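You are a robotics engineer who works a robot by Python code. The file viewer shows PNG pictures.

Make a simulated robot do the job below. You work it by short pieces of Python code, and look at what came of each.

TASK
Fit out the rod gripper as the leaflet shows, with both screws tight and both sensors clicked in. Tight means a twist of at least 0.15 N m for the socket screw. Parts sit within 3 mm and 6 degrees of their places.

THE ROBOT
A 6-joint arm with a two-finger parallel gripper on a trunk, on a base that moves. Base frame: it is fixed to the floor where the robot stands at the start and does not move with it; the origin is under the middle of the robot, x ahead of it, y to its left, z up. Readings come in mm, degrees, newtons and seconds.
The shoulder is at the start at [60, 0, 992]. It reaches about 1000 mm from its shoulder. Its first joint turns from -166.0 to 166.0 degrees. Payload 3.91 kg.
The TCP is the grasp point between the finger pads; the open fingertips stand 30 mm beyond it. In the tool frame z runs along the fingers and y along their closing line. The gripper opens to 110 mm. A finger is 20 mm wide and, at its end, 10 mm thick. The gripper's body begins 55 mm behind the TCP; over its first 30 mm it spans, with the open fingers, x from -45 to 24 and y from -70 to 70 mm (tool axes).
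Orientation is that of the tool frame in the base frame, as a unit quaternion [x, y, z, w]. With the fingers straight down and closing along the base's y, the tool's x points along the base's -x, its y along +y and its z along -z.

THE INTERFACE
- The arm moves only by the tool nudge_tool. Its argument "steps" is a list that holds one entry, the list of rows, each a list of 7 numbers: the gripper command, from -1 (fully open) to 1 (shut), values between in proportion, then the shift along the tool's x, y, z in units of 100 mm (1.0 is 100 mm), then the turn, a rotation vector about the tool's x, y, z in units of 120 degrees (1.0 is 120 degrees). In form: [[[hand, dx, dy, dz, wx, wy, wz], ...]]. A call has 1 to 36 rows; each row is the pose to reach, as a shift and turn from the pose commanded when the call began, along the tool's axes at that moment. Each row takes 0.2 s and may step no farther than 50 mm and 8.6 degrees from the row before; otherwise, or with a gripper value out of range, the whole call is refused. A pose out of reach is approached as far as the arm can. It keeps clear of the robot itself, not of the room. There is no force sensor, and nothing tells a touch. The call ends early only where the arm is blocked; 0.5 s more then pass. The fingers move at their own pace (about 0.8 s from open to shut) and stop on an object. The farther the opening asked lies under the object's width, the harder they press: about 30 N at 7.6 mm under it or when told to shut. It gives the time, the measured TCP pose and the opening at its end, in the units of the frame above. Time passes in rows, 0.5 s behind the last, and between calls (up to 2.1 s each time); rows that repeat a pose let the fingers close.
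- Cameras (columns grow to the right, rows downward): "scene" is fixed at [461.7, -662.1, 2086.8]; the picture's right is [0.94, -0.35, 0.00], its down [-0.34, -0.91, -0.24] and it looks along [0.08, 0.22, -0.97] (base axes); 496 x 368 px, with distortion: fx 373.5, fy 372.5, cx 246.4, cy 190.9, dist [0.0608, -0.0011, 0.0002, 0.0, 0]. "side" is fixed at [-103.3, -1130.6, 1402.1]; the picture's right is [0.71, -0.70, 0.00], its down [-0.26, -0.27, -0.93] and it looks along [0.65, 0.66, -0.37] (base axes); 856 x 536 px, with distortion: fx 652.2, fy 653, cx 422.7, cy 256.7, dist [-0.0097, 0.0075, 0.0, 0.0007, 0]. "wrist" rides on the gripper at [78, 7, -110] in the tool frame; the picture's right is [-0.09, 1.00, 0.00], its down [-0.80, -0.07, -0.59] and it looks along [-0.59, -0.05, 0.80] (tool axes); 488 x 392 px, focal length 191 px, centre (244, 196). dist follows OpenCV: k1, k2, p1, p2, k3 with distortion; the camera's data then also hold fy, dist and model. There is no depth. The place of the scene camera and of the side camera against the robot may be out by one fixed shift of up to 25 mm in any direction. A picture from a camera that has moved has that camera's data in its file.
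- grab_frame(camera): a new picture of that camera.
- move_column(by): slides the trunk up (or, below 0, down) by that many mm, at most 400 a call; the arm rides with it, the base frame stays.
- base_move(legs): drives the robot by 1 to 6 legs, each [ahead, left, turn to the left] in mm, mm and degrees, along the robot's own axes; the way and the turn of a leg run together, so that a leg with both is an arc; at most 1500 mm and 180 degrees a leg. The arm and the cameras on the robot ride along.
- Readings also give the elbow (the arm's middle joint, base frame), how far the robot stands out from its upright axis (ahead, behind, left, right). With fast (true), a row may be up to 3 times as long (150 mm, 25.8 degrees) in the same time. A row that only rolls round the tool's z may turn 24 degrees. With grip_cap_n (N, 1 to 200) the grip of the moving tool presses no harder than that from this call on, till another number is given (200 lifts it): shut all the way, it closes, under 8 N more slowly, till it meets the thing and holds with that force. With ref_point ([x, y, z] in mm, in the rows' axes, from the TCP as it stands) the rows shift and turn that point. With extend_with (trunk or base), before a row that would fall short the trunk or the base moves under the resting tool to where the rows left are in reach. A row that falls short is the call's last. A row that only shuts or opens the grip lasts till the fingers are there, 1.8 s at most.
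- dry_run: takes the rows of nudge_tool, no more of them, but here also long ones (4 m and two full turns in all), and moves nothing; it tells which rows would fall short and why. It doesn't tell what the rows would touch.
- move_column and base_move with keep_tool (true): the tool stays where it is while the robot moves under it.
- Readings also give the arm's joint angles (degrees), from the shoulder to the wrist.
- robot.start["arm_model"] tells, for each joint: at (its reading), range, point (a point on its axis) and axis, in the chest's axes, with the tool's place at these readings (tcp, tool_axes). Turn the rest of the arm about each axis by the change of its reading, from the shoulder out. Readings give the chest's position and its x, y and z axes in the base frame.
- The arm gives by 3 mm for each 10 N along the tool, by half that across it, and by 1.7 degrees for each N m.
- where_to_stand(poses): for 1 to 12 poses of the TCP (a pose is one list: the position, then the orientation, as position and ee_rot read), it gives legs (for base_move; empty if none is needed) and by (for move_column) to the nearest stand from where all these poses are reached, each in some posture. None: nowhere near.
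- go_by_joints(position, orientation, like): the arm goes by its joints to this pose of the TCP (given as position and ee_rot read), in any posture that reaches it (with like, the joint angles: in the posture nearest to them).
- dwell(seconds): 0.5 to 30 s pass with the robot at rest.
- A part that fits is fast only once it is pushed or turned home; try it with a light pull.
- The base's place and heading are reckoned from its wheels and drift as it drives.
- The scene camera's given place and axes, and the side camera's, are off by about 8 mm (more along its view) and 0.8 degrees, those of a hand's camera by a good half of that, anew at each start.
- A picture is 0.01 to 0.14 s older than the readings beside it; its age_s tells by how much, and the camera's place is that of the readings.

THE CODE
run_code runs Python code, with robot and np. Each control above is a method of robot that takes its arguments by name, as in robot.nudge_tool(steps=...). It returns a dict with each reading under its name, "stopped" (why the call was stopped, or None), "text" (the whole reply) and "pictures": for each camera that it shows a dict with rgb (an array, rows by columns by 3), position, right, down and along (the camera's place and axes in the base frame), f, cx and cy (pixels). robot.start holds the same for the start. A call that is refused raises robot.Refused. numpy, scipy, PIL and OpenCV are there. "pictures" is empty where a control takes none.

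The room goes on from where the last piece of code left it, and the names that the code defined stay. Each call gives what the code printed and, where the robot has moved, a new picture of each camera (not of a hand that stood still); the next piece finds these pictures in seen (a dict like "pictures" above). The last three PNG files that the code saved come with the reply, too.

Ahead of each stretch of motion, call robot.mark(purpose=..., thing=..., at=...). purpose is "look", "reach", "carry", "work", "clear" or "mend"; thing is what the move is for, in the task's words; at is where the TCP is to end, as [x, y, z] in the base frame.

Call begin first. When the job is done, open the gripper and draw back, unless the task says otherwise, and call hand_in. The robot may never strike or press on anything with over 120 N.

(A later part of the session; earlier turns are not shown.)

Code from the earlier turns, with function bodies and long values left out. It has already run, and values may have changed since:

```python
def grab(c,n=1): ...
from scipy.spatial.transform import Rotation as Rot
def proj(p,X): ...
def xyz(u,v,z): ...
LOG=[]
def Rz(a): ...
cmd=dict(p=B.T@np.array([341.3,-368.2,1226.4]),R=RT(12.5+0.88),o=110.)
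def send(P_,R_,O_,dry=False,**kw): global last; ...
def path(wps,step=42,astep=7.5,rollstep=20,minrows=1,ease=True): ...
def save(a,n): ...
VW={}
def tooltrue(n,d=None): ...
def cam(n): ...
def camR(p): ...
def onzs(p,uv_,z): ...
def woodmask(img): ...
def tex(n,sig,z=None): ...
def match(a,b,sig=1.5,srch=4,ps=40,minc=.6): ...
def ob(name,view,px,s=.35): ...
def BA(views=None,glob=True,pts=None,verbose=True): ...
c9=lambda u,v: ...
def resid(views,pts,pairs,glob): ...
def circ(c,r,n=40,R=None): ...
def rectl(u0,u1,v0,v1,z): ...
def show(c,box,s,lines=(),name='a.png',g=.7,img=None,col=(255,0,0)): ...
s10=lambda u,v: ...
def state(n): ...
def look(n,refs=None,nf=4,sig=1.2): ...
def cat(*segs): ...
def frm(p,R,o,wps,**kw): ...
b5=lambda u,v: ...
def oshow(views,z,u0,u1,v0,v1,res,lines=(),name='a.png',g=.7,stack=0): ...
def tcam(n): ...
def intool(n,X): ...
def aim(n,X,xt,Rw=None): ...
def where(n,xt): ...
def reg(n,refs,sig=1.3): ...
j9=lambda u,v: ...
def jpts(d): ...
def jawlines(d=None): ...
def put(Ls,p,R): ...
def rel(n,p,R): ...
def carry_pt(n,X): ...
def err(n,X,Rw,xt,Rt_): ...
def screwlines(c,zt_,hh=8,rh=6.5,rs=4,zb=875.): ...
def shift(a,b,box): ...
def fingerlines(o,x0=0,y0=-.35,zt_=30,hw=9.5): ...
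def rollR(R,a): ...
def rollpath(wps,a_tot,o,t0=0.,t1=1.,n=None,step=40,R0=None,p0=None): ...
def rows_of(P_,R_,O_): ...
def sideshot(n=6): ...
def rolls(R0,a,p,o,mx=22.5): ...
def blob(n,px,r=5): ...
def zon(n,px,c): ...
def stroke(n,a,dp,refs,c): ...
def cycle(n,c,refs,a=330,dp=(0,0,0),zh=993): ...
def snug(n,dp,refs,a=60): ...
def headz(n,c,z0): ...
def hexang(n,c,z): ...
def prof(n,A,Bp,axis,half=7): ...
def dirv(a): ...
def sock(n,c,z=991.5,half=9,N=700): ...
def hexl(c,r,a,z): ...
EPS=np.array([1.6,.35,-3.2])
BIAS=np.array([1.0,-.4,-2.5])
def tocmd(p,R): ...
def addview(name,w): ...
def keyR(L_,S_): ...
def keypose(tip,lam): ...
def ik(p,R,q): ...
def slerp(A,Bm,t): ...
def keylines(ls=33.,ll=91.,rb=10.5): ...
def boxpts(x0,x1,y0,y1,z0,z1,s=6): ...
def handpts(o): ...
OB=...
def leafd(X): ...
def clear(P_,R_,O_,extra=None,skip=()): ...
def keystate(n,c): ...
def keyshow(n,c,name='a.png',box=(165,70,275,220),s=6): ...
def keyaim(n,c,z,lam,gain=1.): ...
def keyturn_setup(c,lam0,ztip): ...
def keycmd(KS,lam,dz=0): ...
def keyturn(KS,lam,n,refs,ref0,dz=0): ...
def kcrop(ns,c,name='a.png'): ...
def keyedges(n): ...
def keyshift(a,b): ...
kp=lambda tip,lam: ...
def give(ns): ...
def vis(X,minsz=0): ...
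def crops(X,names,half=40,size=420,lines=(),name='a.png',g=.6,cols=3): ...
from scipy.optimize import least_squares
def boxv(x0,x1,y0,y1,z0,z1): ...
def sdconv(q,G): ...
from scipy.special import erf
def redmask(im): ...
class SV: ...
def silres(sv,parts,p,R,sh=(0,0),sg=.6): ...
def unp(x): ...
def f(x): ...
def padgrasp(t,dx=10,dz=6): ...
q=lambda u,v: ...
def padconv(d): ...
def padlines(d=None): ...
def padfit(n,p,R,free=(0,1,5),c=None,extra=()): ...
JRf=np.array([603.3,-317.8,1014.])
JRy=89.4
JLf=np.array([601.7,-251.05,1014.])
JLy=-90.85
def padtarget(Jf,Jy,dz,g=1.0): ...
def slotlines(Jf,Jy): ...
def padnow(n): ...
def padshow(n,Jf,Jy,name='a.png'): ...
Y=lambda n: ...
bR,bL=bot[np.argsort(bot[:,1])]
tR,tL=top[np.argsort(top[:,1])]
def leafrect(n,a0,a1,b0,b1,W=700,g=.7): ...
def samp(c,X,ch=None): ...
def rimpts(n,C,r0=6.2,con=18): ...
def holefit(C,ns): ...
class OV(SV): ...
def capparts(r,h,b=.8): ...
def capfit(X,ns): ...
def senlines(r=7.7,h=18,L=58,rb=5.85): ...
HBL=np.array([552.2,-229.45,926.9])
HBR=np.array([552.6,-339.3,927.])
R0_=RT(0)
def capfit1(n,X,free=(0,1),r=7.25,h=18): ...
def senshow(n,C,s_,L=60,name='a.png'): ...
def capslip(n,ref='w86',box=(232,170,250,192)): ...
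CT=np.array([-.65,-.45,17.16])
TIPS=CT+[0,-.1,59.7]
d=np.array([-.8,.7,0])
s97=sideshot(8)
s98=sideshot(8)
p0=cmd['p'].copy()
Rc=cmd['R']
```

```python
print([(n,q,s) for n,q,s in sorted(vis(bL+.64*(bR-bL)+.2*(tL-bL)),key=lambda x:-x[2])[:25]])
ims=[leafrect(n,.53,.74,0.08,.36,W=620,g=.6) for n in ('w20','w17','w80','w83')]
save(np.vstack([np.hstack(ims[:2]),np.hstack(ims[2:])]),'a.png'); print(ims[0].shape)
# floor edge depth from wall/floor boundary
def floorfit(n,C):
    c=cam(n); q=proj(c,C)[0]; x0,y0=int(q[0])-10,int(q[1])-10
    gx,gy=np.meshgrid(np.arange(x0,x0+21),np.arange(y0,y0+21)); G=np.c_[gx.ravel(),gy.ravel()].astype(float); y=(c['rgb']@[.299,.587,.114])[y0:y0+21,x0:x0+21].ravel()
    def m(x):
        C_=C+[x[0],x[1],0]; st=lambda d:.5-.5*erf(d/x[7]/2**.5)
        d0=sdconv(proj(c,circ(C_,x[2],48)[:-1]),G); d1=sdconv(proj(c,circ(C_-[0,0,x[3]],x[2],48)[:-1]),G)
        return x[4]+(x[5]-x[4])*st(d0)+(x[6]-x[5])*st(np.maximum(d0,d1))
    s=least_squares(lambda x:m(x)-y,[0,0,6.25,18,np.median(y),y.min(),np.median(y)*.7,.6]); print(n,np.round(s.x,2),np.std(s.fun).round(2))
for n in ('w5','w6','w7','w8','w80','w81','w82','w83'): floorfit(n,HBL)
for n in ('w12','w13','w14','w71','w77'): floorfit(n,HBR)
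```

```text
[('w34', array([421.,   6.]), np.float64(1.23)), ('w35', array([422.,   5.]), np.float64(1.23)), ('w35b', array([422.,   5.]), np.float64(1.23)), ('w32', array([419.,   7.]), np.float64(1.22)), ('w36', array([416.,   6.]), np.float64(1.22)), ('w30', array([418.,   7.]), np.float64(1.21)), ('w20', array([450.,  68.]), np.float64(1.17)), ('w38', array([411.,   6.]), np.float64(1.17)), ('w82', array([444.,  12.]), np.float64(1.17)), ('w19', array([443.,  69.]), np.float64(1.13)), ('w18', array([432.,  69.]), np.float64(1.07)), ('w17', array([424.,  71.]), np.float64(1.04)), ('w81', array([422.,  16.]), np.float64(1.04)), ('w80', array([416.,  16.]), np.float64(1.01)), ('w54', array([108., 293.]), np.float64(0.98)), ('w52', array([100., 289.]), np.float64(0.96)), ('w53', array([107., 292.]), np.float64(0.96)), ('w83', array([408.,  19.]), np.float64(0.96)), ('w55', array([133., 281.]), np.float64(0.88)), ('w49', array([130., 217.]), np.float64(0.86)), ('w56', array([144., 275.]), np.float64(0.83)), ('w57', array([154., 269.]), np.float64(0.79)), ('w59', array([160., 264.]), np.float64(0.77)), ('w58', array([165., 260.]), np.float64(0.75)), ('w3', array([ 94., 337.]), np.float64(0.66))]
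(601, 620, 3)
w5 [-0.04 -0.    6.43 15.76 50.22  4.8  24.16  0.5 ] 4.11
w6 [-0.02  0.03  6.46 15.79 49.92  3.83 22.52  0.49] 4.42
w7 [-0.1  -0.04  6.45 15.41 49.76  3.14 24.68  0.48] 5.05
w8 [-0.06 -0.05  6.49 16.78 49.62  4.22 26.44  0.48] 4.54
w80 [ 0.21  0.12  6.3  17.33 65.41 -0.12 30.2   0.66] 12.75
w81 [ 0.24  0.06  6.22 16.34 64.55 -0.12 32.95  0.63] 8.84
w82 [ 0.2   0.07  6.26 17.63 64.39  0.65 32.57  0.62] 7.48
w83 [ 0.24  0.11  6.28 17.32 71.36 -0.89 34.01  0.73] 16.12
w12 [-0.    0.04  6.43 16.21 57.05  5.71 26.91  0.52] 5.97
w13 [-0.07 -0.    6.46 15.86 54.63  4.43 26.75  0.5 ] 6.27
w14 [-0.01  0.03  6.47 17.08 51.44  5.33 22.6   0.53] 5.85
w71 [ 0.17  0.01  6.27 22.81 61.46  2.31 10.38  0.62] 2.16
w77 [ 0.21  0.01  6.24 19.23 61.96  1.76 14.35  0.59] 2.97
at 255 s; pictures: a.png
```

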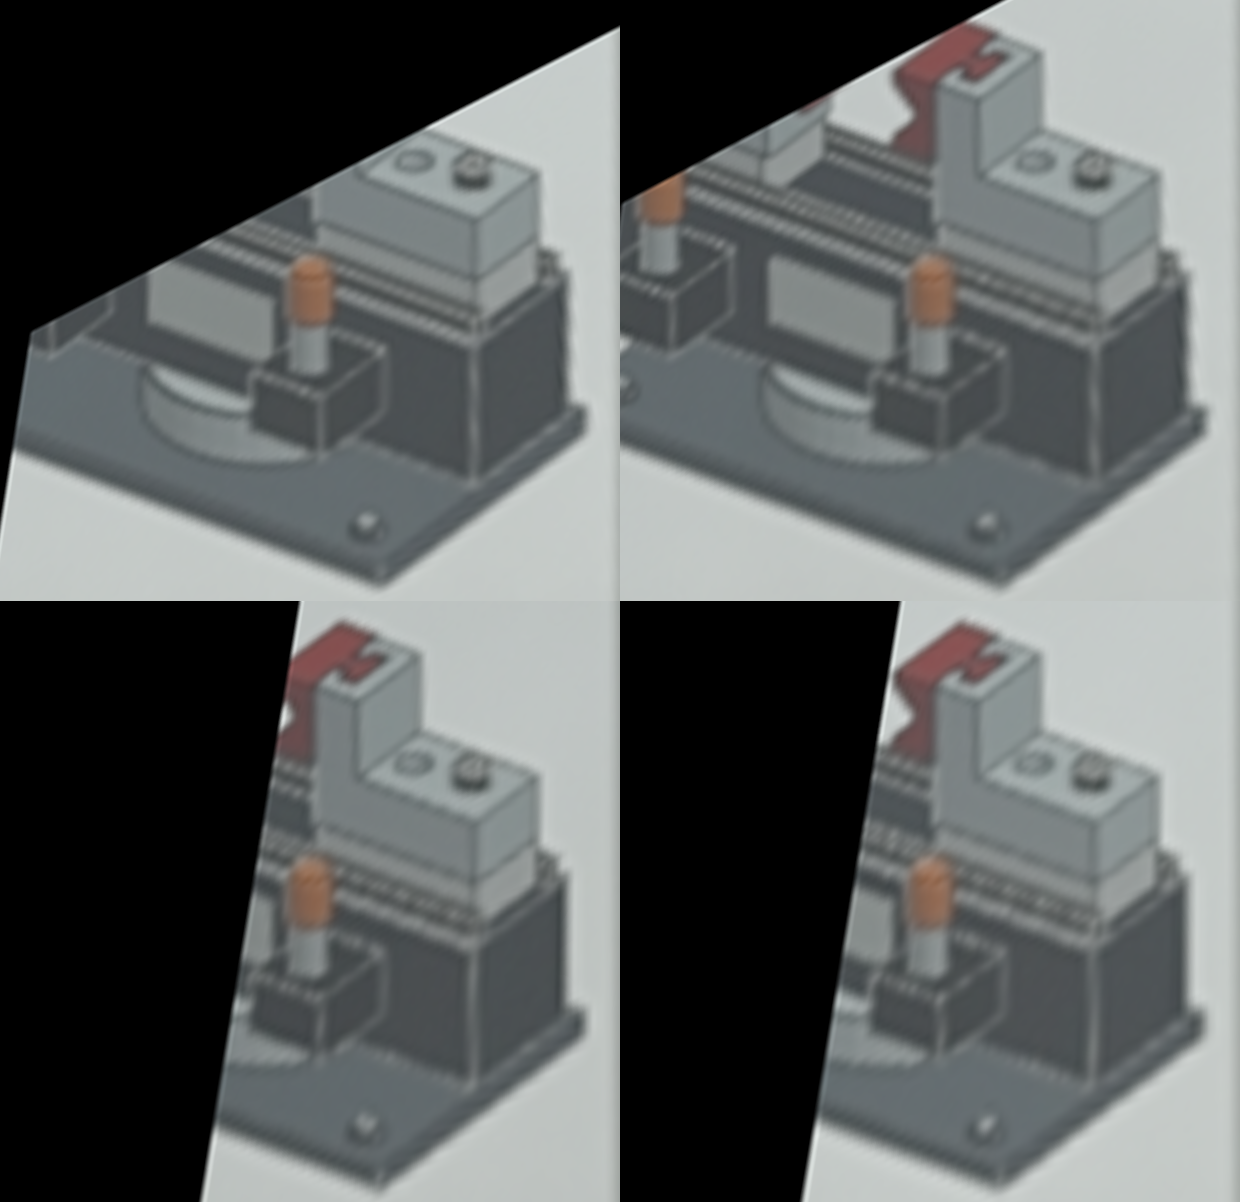

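```python
ns=[n for n in VW]
prev=None
for n in ns:
    c=VW[n]['cmd']; p,R=tooltrue(n); e=p-(c['p']+c['R']@EPS+BIAS); w=Rot.from_matrix(R@c['R'].T).as_rotvec(degrees=True)
    dc=np.zeros(3) if prev is None else c['p']-prev['p']; da=0 if prev is None else np.degrees(Rot.from_matrix(prev['R'].T@c['R']).magnitude())
    print(f"{n:5s} dcmd={np.round(dc,1)} da={da:.1f} o={c['o']} e={np.round(e,2)} rot={np.round(w,2)}")
    prev=c
print(LOG[-1][1])
```

```text
.89  6.67] rot=[-0.07 -0.04 -0.08]
w15   dcmd=[ 292.5 -234.5  -26. ] da=42.8 o=62.0 e=[ 0.55 -0.16 -1.88] rot=[ 0.21 -0.09  0.16]
w16   dcmd=[  3.5   3.2 -65.9] da=3.3 o=0 e=[ 0.35  0.41 -0.55] rot=[0.02 0.11 0.24]
w17   dcmd=[-295.8  350.3  124.9] da=129.1 o=0.0 e=[1.38 0.6  0.92] rot=[-0.28  0.04  0.14]
w18   dcmd=[-2.1 -1.2 -5.7] da=0.3 o=0.0 e=[1.39 0.07 0.15] rot=[-0.21  0.07  0.25]
w19   dcmd=[ -0.7   0.1 -10.7] da=0.1 o=0 e=[ 1.33 -0.62 -0.04] rot=[-0.11  0.08  0.36]
w20   dcmd=[  0.    0.5 -11. ] da=0.1 o=0 e=[ 0.87 -0.43  4.55] rot=[-0.22  0.03 -0.05]
w21   dcmd=[ 252.9 -485.4  -97.2] da=57.3 o=54.0 e=[0.2  1.64 1.86] rot=[ 0.11 -0.07  0.1 ]
w22   dcmd=[-0.  -2.7 -1.4] da=0.2 o=0 e=[0.52 1.05 2.28] rot=[0.07 0.08 0.24]
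w23   dcmd=[-252.1  370.9  125.2] da=56.7 o=0.0 e=[ 0.23  0.79 -3.17] rot=[-0.14 -0.19  0.26]
w24   dcmd=[  0.9  -1.5 -11. ] da=0.3 o=0 e=[ 0.43  0.3  -0.52] rot=[-0.33 -0.31  0.01]
w25   dcmd=[ -0.2   0.1 -13.2] da=0.2 o=0 e=[0.34 0.55 3.89] rot=[-0.24 -0.18 -0.19]
w26   dcmd=[-61.1 340.7 -68.7] da=89.6 o=24.0 e=[1.83 0.6  0.13] rot=[0.04 0.13 0.02]
w27   dcmd=[-1.6 -1.3 -1.8] da=0.0 o=0 e=[1.73 0.47 2.07] rot=[-0.02  0.18  0.01]
w28   dcmd=[  63.1 -193.8  135.4] da=152.0 o=0 e=[-0.64  0.86  1.05] rot=[-0.1  -0.   -0.16]
w29   dcmd=[ -0.2   0.4 -38.2] da=0.1 o=0 e=[-0.42  1.03  2.42] rot=[-0.01  0.21 -0.2 ]
w30   dcmd=[ 0.  -0.5 -0.5] da=38.0 o=0 e=[-0.78  1.45  1.7 ] rot=[0.12 0.05 0.13]
w31   dcmd=[ 0.  0. -1.] da=30.0 o=21 e=[-0.27 -0.59  0.15] rot=[-0.01  0.15  0.18]
w32   dcmd=[-0.1  1.2 -0.4] da=30.0 o=0 e=[-0.41  0.69 -0.27] rot=[ 0.36 -0.08 -0.05]
w33   dcmd=[ 0.  -0.3  0. ] da=0.0 o=0 e=[-0.31  0.74 -1.57] rot=[ 0.21  0.35 -0.15]
w34   dcmd=[0. 0. 0.] da=0.0 o=0 e=[-0.34  1.08 -1.04] rot=[ 0.16  0.13 -0.07]
w35   dcmd=[0. 0. 0.] da=0.0 o=0 e=[-0.56  0.42  0.61] rot=[-0.1   0.39  0.19]
w35b  dcmd=[0. 0. 0.] da=0.0 o=0 e=[-0.56  0.42  0.61] rot=[-0.1   0.39  0.19]
w36   dcmd=[0. 0. 0.] da=0.0 o=21 e=[1.36 0.35 0.77] rot=[-0.17 -0.02 -0.15]
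w37a  dcmd=[-1.3  0.  -1.5] da=0.0 o=0 e=[ 0.1  -0.53  0.08] rot=[-0.02 -0.16  0.02]
w37b  dcmd=[0. 0. 0.] da=0.0 o=21 e=[ 0.49 -0.83  0.49] rot=[-0.12 -0.11 -0.07]
w38   dcmd=[ 0.  0. 12.] da=0.0 o=0 e=[-0.   -0.25  0.12] rot=[-0.16 -0.1  -0.06]
w39   dcmd=[ -60.8  233.4 -105.6] da=114.0 o=24.0 e=[ 0.52 -0.48  0.48] rot=[-0.12 -0.13 -0.18]
w40   dcmd=[ 0.   0.5 -0.7] da=0.0 o=0 e=[ 0.46 -0.54  0.88] rot=[ 0.15 -0.04 -0.19]
w41   dcmd=[  63.4 -405.2  133.9] da=164.0 o=0 e=[ 1.49 -0.8  -0.83] rot=[-0.08 -0.07  0.12]
w42   dcmd=[ -1.6   0.9 -36.9] da=0.1 o=0 e=[-0.13 -0.69  1.64] rot=[-0.21 -0.22  0.01]
w43   dcmd=[ 0.4  0.1 -0.5] da=34.0 o=0 e=[-0.29 -1.02  0.93] rot=[-0.11  0.08 -0.  ]
w44   dcmd=[ 0.4  0.  -0.9] da=0.0 o=0 e=[ 0.77  0.5  -0.37] rot=[-0.07  0.15  0.04]
w45   dcmd=[0. 0. 0.] da=0.0 o=0 e=[ 0.3 -0.  -0.4] rot=[ 0.06  0.16 -0.01]
w46   dcmd=[0. 0. 0.] da=0.0 o=0 e=[ 0.35  0.05 -0.21] rot=[-0.11  0.2  -0.34]
w47   dcmd=[0. 0. 0.] da=0.0 o=0 e=[-0.2  -0.66  0.66] rot=[0.02 0.07 0.13]
w48   dcmd=[ 31.4 -66.5 -50.7] da=65.1 o=20.0 e=[-0.51 -0.5   0.36] rot=[ 0.18  0.23 -0.05]
w49   dcmd=[  9.8 295.8   0. ] da=120.0 o=14.0 e=[ 0.43  0.24 -0.69] rot=[-0.19  0.21 -0.07]
w50   dcmd=[-17.4 145.1 -53.4] da=46.0 o=15.0 e=[-0.51  0.1   2.24] rot=[-0.12  0.04 -0.05]
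w51   dcmd=[  8.6   0.  -15.6] da=0.0 o=0 e=[ 0.53 -0.56  0.75] rot=[-0.2  -0.03 -0.12]
w52   dcmd=[  18.6 -181.4  148.6] da=99.2 o=0 e=[ 0.45  0.81 -0.7 ] rot=[-0.07  0.12  0.17]
w53   dcmd=[-0.4 -1.  -8.1] da=0.4 o=0.0 e=[-0.17 -0.21 -0.74] rot=[-0.15  0.26  0.07]
w54   dcmd=[ 0.6  1.  -6.4] da=0.2 o=0 e=[-0.33 -0.48 -0.28] rot=[ 0.14 -0.15 -0.02]
w55   dcmd=[ 2.8 -8.2  0. ] da=8.8 o=0 e=[-1.15  1.04 -0.29] rot=[ 0.39 -0.24  0.46]
w56   dcmd=[ 0.8 -3.9  0. ] da=4.0 o=0 e=[-1.24  1.45 -0.31] rot=[ 0.18 -0.28  0.24]
w57   dcmd=[ 0.7 -4.9  0. ] da=5.0 o=0 e=[-1.21  2.04 -0.43] rot=[ 0.44 -0.11  0.7 ]
w58   dcmd=[ 0.2 -4.9  0. ] da=5.0 o=0 e=[-1.06  2.32 -0.55] rot=[ 0.27 -0.39  0.49]
w59   dcmd=[-0.2  4.   0. ] da=4.0 o=0 e=[-0.5   0.31 -0.71] rot=[ 0.07 -0.27 -0.51]
w60   dcmd=[  -6.3 -203.6   12.5] da=33.4 o=0 e=[ 1.95  1.24 -0.33] rot=[0.12 0.2  0.12]
w61   dcmd=[-1.5 -1.1 -6.2] da=0.3 o=0.0 e=[ 0.15  0.53 -0.41] rot=[ 0.16 -0.03  0.24]
w62   dcmd=[ 1.3  0.4 -6.4] da=0.3 o=0 e=[0.65 0.71 0.27] rot=[ 0.39 -0.02 -0.13]
w63   dcmd=[-6.5 -9.3 -0.3] da=11.0 o=0 e=[0.91 1.51 0.08] rot=[ 0.18 -0.46  0.16]
w64   dcmd=[-3.7 -4.   0. ] da=5.5 o=0 e=[1.39 1.68 0.06] rot=[ 0.25 -0.37  0.27]
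w65   dcmd=[-5.3 -4.5  0. ] da=7.0 o=0 e=[1.56 1.73 0.1 ] rot=[ 0.18 -0.32  0.29]
w66   dcmd=[2.7 2.2 0. ] da=3.5 o=0 e=[ 0.92  0.18 -0.42] rot=[ 0.06  0.21 -0.34]
w67   dcmd=[  -4.1  419.2 -132.9] da=138.5 o=0 e=[-0.17  0.15  0.74] rot=[ 0.19 -0.17 -0.  ]
w68   dcmd=[-21.    0.1  57.7] da=0.0 o=20.0 e=[-1.12 -1.2  -0.82] rot=[-0.13  0.03  0.02]
w69   dcmd=[ 134.5 -566.1  -61.5] da=39.9 o=60.0 e=[-0.96 -1.72  0.68] rot=[ 0.13 -0.06  0.21]
w70   dcmd=[ 0.   1.8 -0.3] da=0.3 o=0 e=[-0.73 -0.67  1.06] rot=[0.21 0.03 0.  ]
w71   dcmd=[-145.   252.9  162.1] da=25.2 o=0.0 e=[ 2.47 -0.28 -2.39] rot=[0.09 0.21 0.08]
w72   dcmd=[-2.5  0.3 -0.3] da=0.2 o=0 e=[ 1.64 -0.08 -2.41] rot=[ 0.08 -0.11  0.14]
w73   dcmd=[ 0.3  0.  -7. ] da=0.0 o=0 e=[ 1.43 -0.45  2.86] rot=[ 0.01 -0.03  0.17]
w74   dcmd=[0.5 1.1 1. ] da=0.0 o=0 e=[ 1.89 -0.84  0.19] rot=[ 0.05 -0.02  0.16]
w75   dcmd=[ -0.1   0.  -10. ] da=0.0 o=0 e=[ 1.5  -0.69 -1.27] rot=[ 0.05 -0.01  0.16]
w76   dcmd=[  0.   0. -21.] da=0.0 o=0 e=[ 0.96 -0.11  2.87] rot=[-0.05 -0.09  0.19]
w77   dcmd=[ 3.  1. 51.] da=0.0 o=58 e=[ 1.86  0.48 -0.76] rot=[-0.15 -0.03  0.19]
w78   dcmd=[ 370.3 -417.5 -175.5] da=31.6 o=60.0 e=[ 1.69  1.29 -0.97] rot=[0.22 0.27 0.26]
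w79   dcmd=[-1.4  0.1  0.5] da=0.7 o=0 e=[1.14 1.17 0.36] rot=[0.05 0.39 0.13]
w80   dcmd=[-372.5  458.   161.4] da=147.8 o=0.0 e=[-0.3  -0.82  0.82] rot=[-0.02 -0.03 -0.09]
w81   dcmd=[ 0.3  0.7 -9.5] da=0.0 o=0 e=[-0.49 -0.12  1.5 ] rot=[-0.05 -0.05 -0.06]
w82   dcmd=[  0.1  -0.4 -30. ] da=0.0 o=0 e=[-0.5  -0.04  4.92] rot=[ 0.3  -0.21 -0.06]
w83   dcmd=[-2.   0.  51.5] da=0.0 o=56 e=[ 0.74 -0.34 -0.14] rot=[-0.05 -0.19 -0.06]
w84   dcmd=[ -57.9  177.7 -134.2] da=91.0 o=27 e=[ 1.29 -0.08  0.53] rot=[-0.2   0.11  0.04]
w85   dcmd=[-1.2  0.2 -0.3] da=0.2 o=0 e=[ 1.39 -0.16  0.9 ] rot=[0.01 0.18 0.05]
w86   dcmd=[  13.  -254.4   73.8] da=0.2 o=0.0 e=[-0.05 -0.91 -0.32] rot=[-0.22  0.14  0.05]
w87   dcmd=[ 0.   0.8 -9. ] da=0.3 o=0 e=[ 0.81 -0.92  1.25] rot=[0.01 0.26 0.12]
w88   dcmd=[ -0.6  -0.2 -11. ] da=0.0 o=0 e=[ 0.86 -0.46  1.39] rot=[-0.06  0.24  0.09]
w89   dcmd=[-0.1 -0.2 -9. ] da=0.0 o=0 e=[ 0.57 -0.68  2.25] rot=[-0.09  0.22  0.11]
w90   dcmd=[ 0.  0. -7.] da=0.0 o=0 e=[ 0.58 -0.72  9.28] rot=[0.08 0.21 0.14]
w91   dcmd=[ 0.   0.  11.5] da=0.0 o=0 e=[ 0.66 -0.78 -2.24] rot=[0.13 0.26 0.12]
w92   dcmd=[0. 0. 0.] da=0.0 o=27 e=[ 1.06 -2.23  0.38] rot=[0.09 0.3  0.11]
w93   dcmd=[-10.8 293.8 -49. ] da=0.3 o=27 e=[ 0.59 -1.43 -0.05] rot=[-0.2   0.17  0.04]
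w94   dcmd=[-0.8  1.5  0.3] da=0.3 o=0 e=[ 0.42 -1.19 -0.29] rot=[-0.12 -0.14  0.05]
w95   dcmd=[  12.  -185.9   70.7] da=0.3 o=0.0 e=[ 0.58  1.09 -2.  ] rot=[0.12 0.18 0.07]
w96   dcmd=[-0.6 -0.9 -8. ] da=0.2 o=0 e=[1.03 0.21 1.9 ] rot=[ 0.17 -0.14  0.14]
w97   dcmd=[-0.8  0.7 -4.5] da=0.0 o=0 e=[ 0.55 -0.34 -0.1 ] rot=[ 0.31 -0.12  0.13]
w98   dcmd=[  0.5   0.4 -20.3] da=0.0 o=0 e=[ 0.77 -0.44  7.89] rot=[0.15 0.04 0.14]
w99   dcmd=[ 0.   0.  10.7] da=0.0 o=0 e=[0.2  0.11 0.64] rot=[-0.02 -0.13  0.07]
t: 254.9
position: [488.7, -342.0, 984.0]
ee_rot: [0.109, 0.994, -0.001, 0.003]
opening: 13.4
joint angles: [-40.3, 38.3, 0.0, 95.2, -0.5, 46.3, 54.0]
elbow: [277.4, -443.9, 1473.9]
joints allow a turn about the tool's z of: [110.0, -220.0]
trunk travel left (down, up): [-522.0, 18.0]
robot x, y, heading: [46.3, -595.6, 0.9]
stands out: [500.0, 280.0, 353.0, 280.0]
chest position: [42.7, -591.0, 1106.8]
chest axes: [[0.9999, 0.0161, -0.0007], [-0.0162, 0.9999, -0.0009], [0.0007, 0.0009, 1.0]]
at 255 s; pictures: none, as the robot has not moved
```

```python
p0=cmd['p']+[.3,-.3,0]; Rc=cmd['R']
robot.mark(purpose='mend',thing='second sensor',at=xyz(p0[0],p0[1],981.8).tolist())
r=send([np.r_[p0[:2],z] for z in (983,981.4)],[Rc]*2,[0]*2)
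look('w100',['w99','w98','w7','w8'])
print('cap top above bracket',where('w100',CT)[2]-HBL[2])
for n in ('w98','w100'): print(n,np.round(Y(n)[160:194,238:243].mean(1)).astype(int))
```

```text
n=2 t=255.5 cmd=[ 551.52 -229.09  981.4 ] meas-cmd=[0.61 0.68 0.8 ] rot=[ 0.03 -0.06  0.05] open=13.4 q=[-40.1, 38.7, 0.0, 95.3, -0.4, 46.0, 53.8] stop=None
  match w99 (87, array([0.01, 0.02]))
  match w98 (86, array([0.02, 0.03]))
  match w7 (41, array([0.05, 0.05]))
  match w8 (35, array([0.04, 0.05]))
  sd [0.01 0.01 0.01 0.   0.   0.  ]
w100 true [ 551.33 -229.37  982.97] true-cmd [-0.19 -0.28  1.57] rot-cmd [-0.07 -0.03  0.1 ] d [ 0.83  0.37  0.54 -0.06  0.02  0.03] meas-true [ 0.8   0.96 -0.77]
cap top above bracket 38.91697956669384
w98 [31 36 39 42 44 49 50 50 50 50 51 50 49 49 49 53 56 32 16 15 16 16 14 14 14 13 13 13 12 11 18 31 20  5]
w100 [34 39 43 45 45 47 48 48 49 49 50 49 48 48 48 52 55 31 13 13 13 13 12 11 11 11 10 10  9  9 17 28 15  1]
at 256 s; pictures: scene, wrist, side
```

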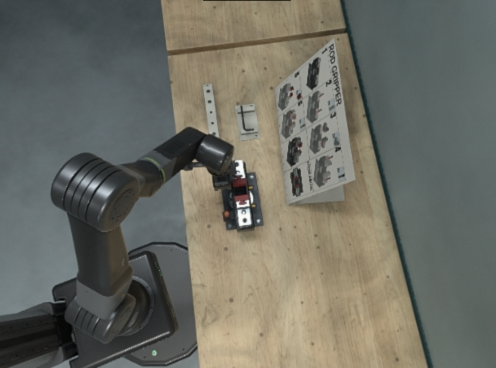

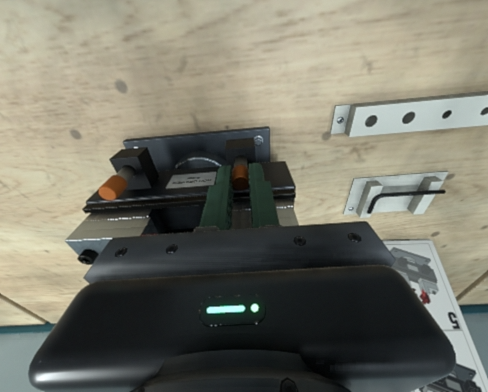

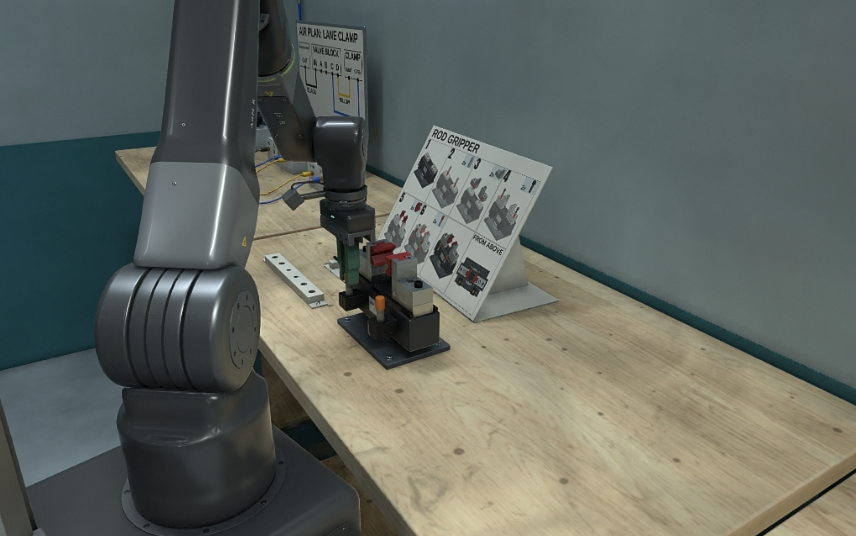

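```python
p0=cmd['p'].copy(); Rc=cmd['R']
robot.mark(purpose='work',thing='second sensor',at=xyz(p0[0],p0[1],981.8).tolist())
r=send([np.r_[p0[:2],z] for z in (979,976,973,970.5,970.5)],[Rc]*5,[0]*5)
look('w101',['w100','w98','w7','w8'])
print('cap top above bracket',where('w101',CT)[2]-HBL[2]); give(['w101'])
for n in ('w98','w100','w101'): print(n,np.round(Y(n)[160:194,238:243].mean(1)).astype(int))
s101=sideshot(8); senshow('w101',HBL,s101,57.5)
```

```text
n=5 t=256.6 cmd=[ 551.52 -229.09  970.5 ] meas-cmd=[ 0.02  1.47 10.8 ] rot=[ 0.15 -0.16  0.17] open=13.5 q=[-40.0, 39.0, 0.0, 95.0, -0.2, 45.9, 53.4] stop=None
  match w100 (86, array([0.01, 0.02]))
  match w98 (90, array([0.01, 0.02]))
  match w7 (42, array([0.04, 0.05]))
  match w8 (35, array([0.04, 0.04]))
  sd [0.01 0.01 0.01 0.   0.   0.  ]
w101 true [ 551.48 -229.35  982.34] true-cmd [-0.03 -0.26 11.84] rot-cmd [ 0.17 -0.04  0.17] d [ 0.51  1.2   0.56  0.   -0.08 -0.09] meas-true [ 0.05  1.73 -1.04]
cap top above bracket 38.28169465325118
w101 tool-frame give [ -0.62  -0.21 -11.14] rot [-0.18 -0.04 -0.17]
w98 [31 36 39 42 44 49 50 50 50 50 51 50 49 49 49 53 56 32 16 15 16 16 14 14 14 13 13 13 12 11 18 31 20  5]
w100 [34 39 43 45 45 47 48 48 49 49 50 49 48 48 48 52 55 31 13 13 13 13 12 11 11 11 10 10  9  9 17 28 15  1]
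w101 [35 39 42 45 48 50 51 51 52 51 52 51 50 49 49 53 55 35 18 16 16 16 14 13 13 13 12 12 12 11 18 31 20  3]
side box (328, 249, 368, 309)
at 257 s; pictures: scene, wrist, side, a.png, b.png
```

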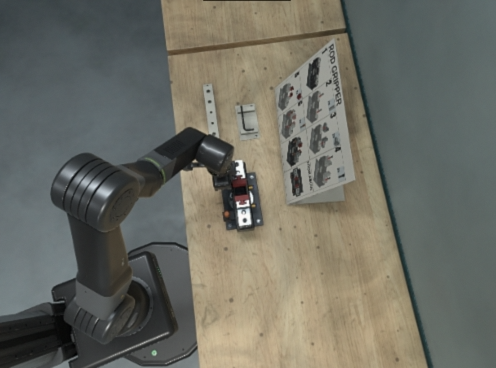

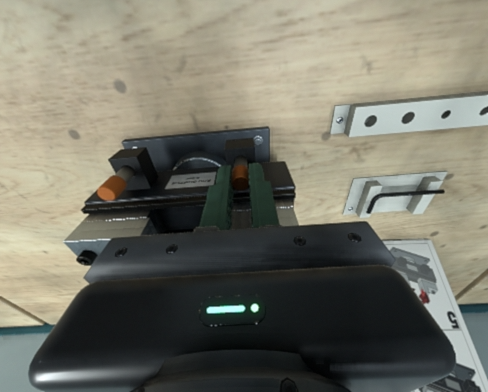

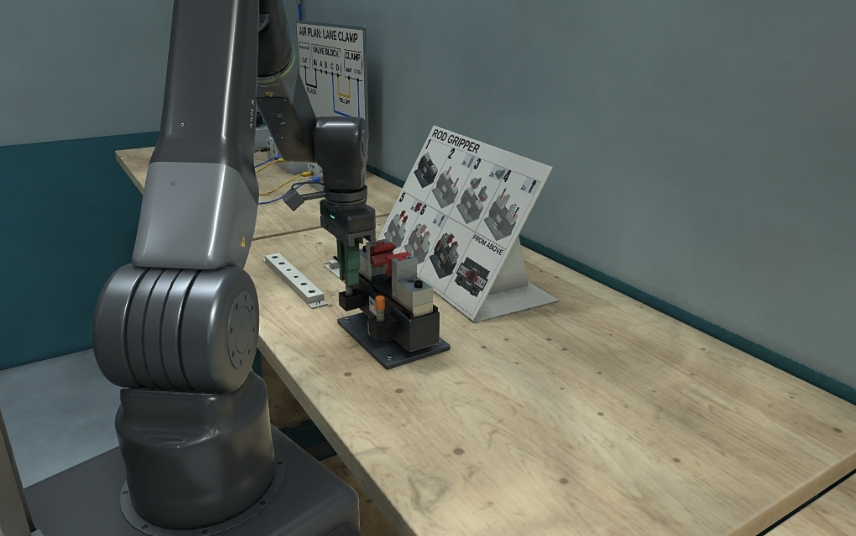

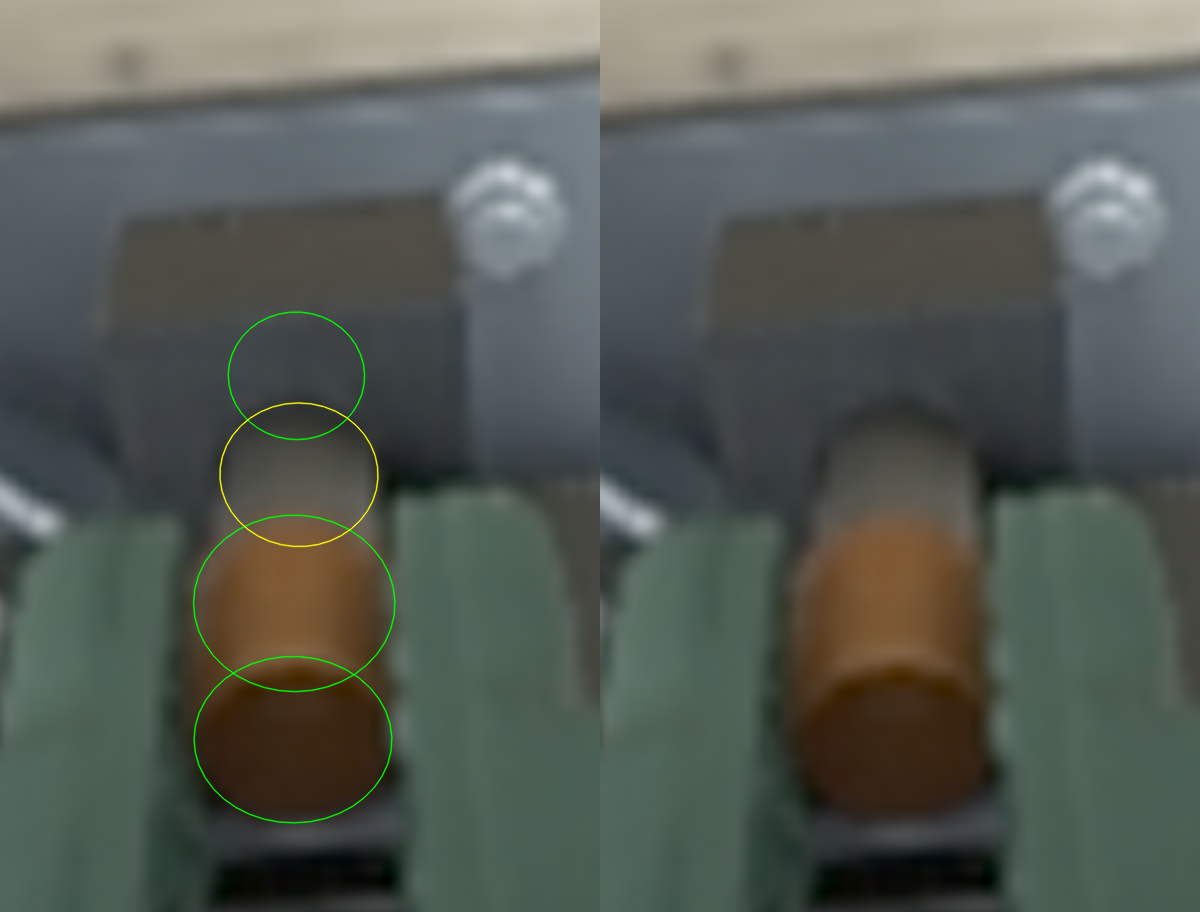

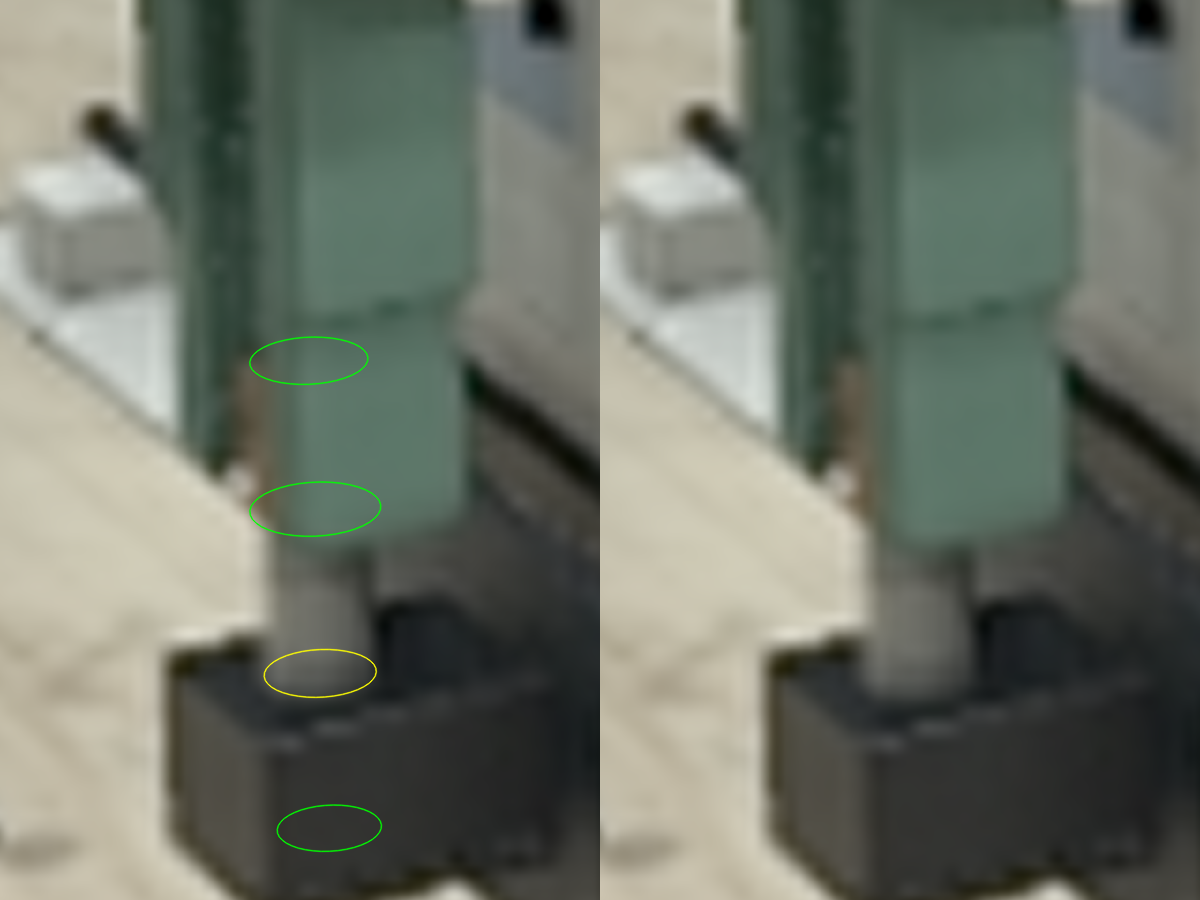

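```python
p0=cmd['p'].copy(); Rc=cmd['R']
r=send([np.r_[p0[:2],z] for z in (975,979,981.5,982.8)],[Rc]*4,[0]*4)
look('w102',['w101','w98','w7','w8'])
print('cap top above bracket',where('w102',CT)[2]-HBL[2]); give(['w102'])
for n in ('w101','w102'): print(n,np.round(Y(n)[160:194,238:243].mean(1)).astype(int))
```

```text
n=4 t=257.6 cmd=[ 551.52 -229.09  982.8 ] meas-cmd=[ 0.12  1.49 -1.5 ] rot=[ 0.15 -0.16  0.17] open=13.5 q=[-40.0, 38.6, 0.0, 95.4, -0.2, 45.8, 53.5] stop=None
  match w101 (90, array([0.01, 0.01]))
  match w98 (90, array([0.01, 0.02]))
  match w7 (42, array([0.03, 0.06]))
  match w8 (35, array([0.04, 0.06]))
  sd [0.01 0.01 0.01 0.   0.   0.  ]
w102 true [ 551.51 -229.36  982.35] true-cmd [-0.   -0.27 -0.45] rot-cmd [ 0.17 -0.03  0.14] d [ 0.47  1.2   0.49 -0.   -0.08 -0.09] meas-true [ 0.12  1.76 -1.05]
cap top above bracket 38.2907616266009
w102 tool-frame give [-0.6  -0.23  1.15] rot [-0.17 -0.03 -0.14]
w101 [35 39 42 45 48 50 51 51 52 51 52 51 50 49 49 53 55 35 18 16 16 16 14 13 13 13 12 12 12 11 18 31 20  3]
w102 [36 39 43 45 47 51 52 52 52 52 52 52 50 49 50 53 55 35 18 16 16 16 14 14 13 13 12 12 12 11 19 31 19  3]
at 258 s; pictures: scene, wrist, side
```

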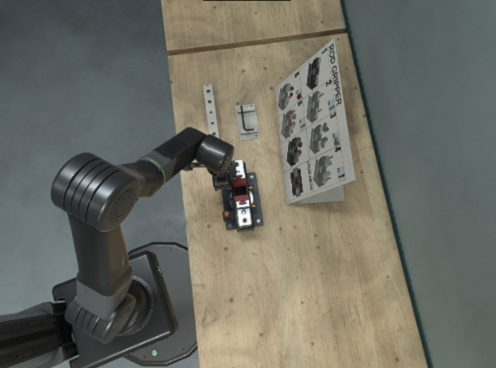

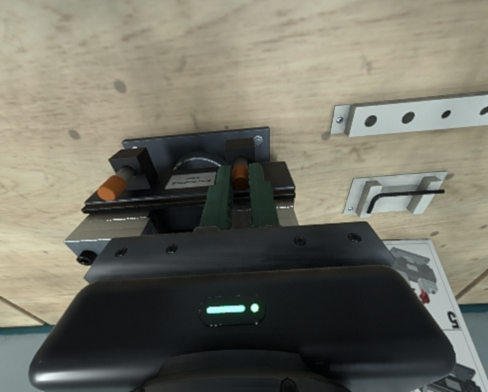

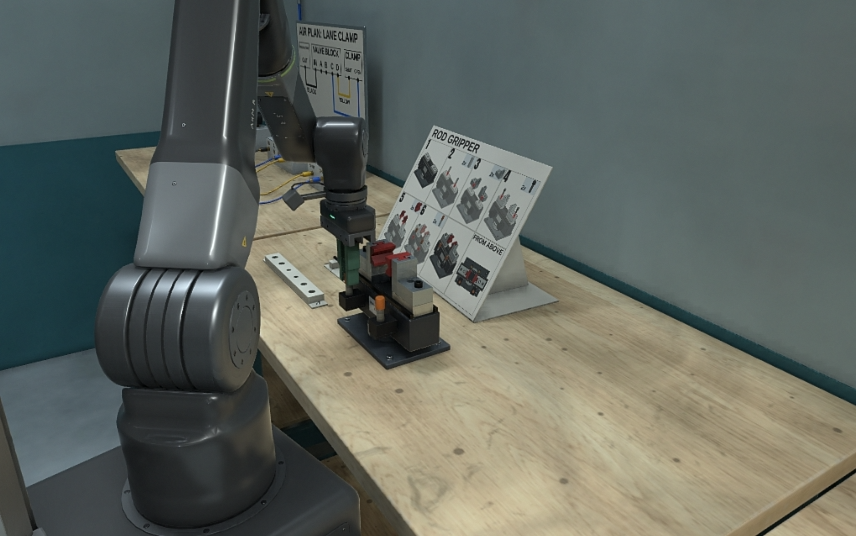

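```python
p0=cmd['p'].copy(); Rc=cmd['R']
robot.mark(purpose='clear',thing='second sensor',at=xyz(500,-229,1085).tolist())
r=send([p0],[Rc],[30])
look('w103',['w102','w98','w7','w8'])
print('spring-back',tooltrue('w103')[0]-tooltrue('w102')[0]); give(['w103'])
show('w103',(200,130,284,214),11,[(l,(0,255,0)) for l in put(senlines(7.25,18,38.3),HBL+[0,0,38.3],np.eye(3))],name='a.png',g=.7)
```

```text
n=1 t=258.4 cmd=[ 551.52 -229.09  982.8 ] meas-cmd=[1.18 0.39 1.8 ] rot=[ 0.15 -0.16  0.17] open=29.4 q=[-40.0, 38.5, 0.0, 95.2, -0.2, 46.1, 53.5] stop=None
  match w102 (87, array([0.01, 0.03]))
  match w98 (87, array([0.02, 0.03]))
  match w7 (41, array([0.04, 0.05]))
  match w8 (35, array([0.04, 0.05]))
  sd [0.01 0.01 0.01 0.   0.   0.  ]
w103 true [ 552.23 -229.96  984.27] true-cmd [ 0.71 -0.87  1.47] rot-cmd [ 0.15 -0.01  0.14] d [ 0.15 -0.37  0.13  0.04 -0.01  0.01] meas-true [0.47 1.26 0.33]
spring-back [ 0.72 -0.6   1.92]
w103 tool-frame give [-1.32 -0.83 -0.77] rot [-0.15 -0.01 -0.13]
at 258 s; pictures: scene, wrist, side, a.png
```

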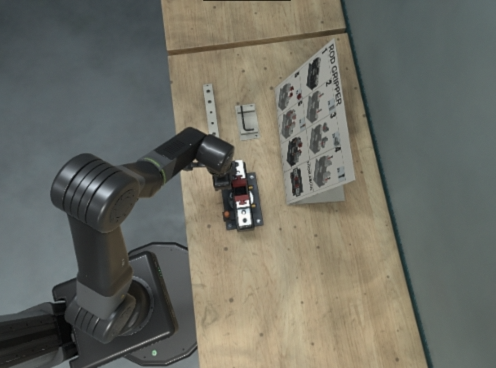

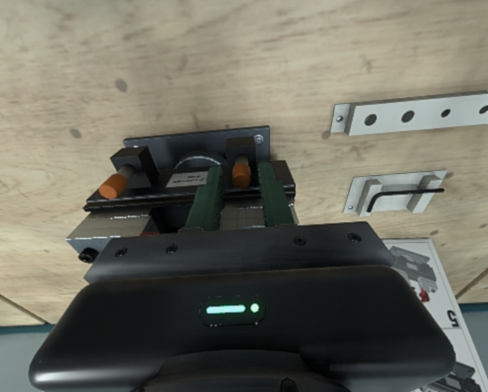

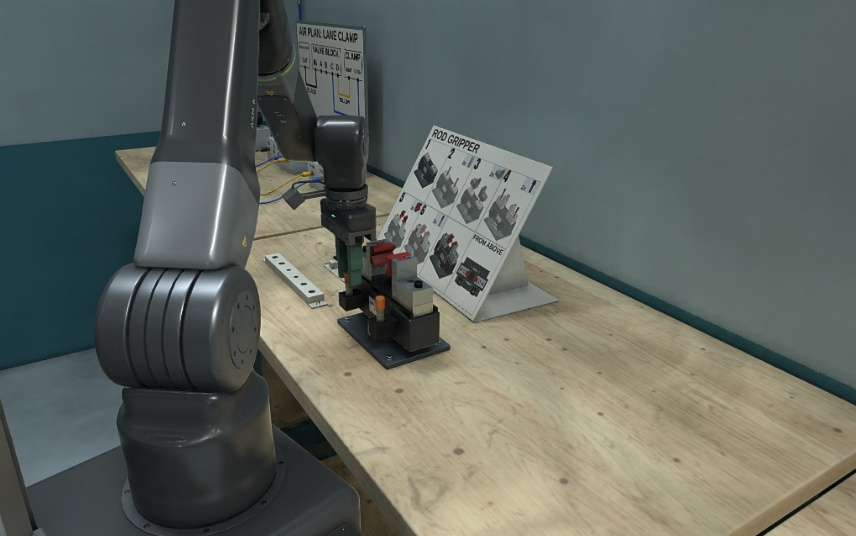

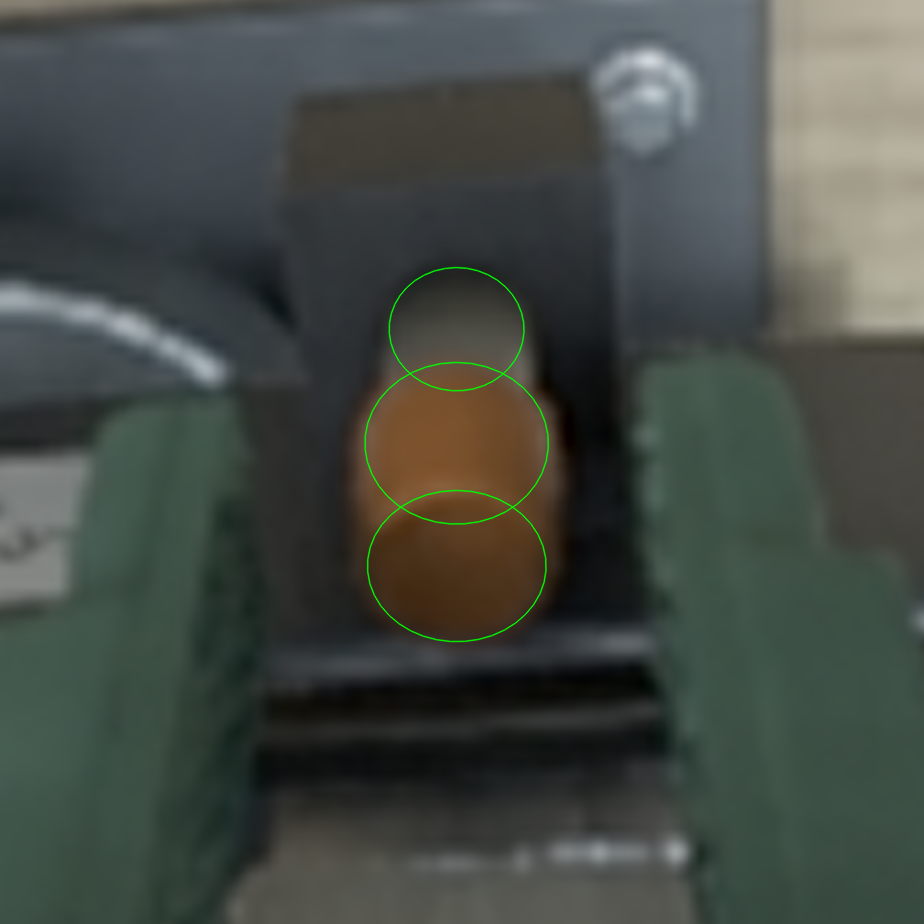

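```python
OB['senL']=(545,560,-237,-222,927,965.5)
p0=cmd['p'].copy()
seg=path([(p0+[0,0,25],cmd['R'],45),(p0+[-18,0,70],R0_,85),(np.array([500,-229,1085.]),R0_,110)],step=32)
print([(np.round(p).tolist(),c) for p,c in zip(seg[0],clear(*seg,skip=[('tips','senL')]))])
r=send(*seg)
look('w104',['w103','w95','w5','w86','w2'])
sF=sideshot(10); scF=cam('scene'); scF['rgb']=grab('scene',8)['rgb']
Ls=[(l,(0,255,0)) for C in (HBL,HBR) for l in put(senlines(7.25,18,38.3),C+[0,0,38.3],np.eye(3))]
Ls+=[(l,(0,255,255)) for Jf,Jy in ((JLf,JLy),(JRf,JRy)) for l in put(padlines()[:1],Jf+Rz(Jy)@[1.3,0,-30],Rz(Jy))]
a=show(sF,(320,225,460,375),6,name=None,g=.65); b=show(sF,(320,225,460,375),6,Ls,name=None,g=.65); save(np.hstack([a,b]),'a.png')
show(scF,(190,60,370,260),5,name='b.png',g=.8)
show('w104',(90,100,420,260),4,name='c.png',g=.7)
```

```text
[([552.0, -229.0, 1000.0], (17.1, 'fing', 'padL')), ([546.0, -229.0, 1029.0], (24.0, 'fing', 'padL')), ([531.0, -229.0, 1056.0], (40.9, 'tips', 'padL')), ([510.0, -229.0, 1078.0], (68.5, 'tips', 'padL')), ([500.0, -229.0, 1085.0], (81.2, 'tips', 'padL'))]
n=5 t=260.0 cmd=[ 500. -229. 1085.] meas-cmd=[ 0.21 -0.88 -0.2 ] rot=[ 0.    0.   -0.02] open=109.9 q=[-45.5, 24.7, 0.0, 95.8, 0.0, 59.4, 58.9] stop=None
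  match w103 (79, array([0.05, 0.06]))
  match w95 (99, array([0.04, 0.06]))
  match w5 (64, array([0.08, 0.09]))
  match w86 (122, array([0.04, 0.07]))
  match w2 (47, array([0.06, 0.14]))
  sd [0.02 0.02 0.02 0.   0.01 0.  ]
w104 true [ 500.24 -230.32 1086.84] true-cmd [ 0.24 -1.32  1.84] rot-cmd [0.01 0.01 0.05] d [ 0.82  0.67  0.45  0.02  0.   -0.05] meas-true [-0.03  0.43 -2.04]
at 260 s; pictures: scene, wrist, side, a.png, b.png, c.png
```

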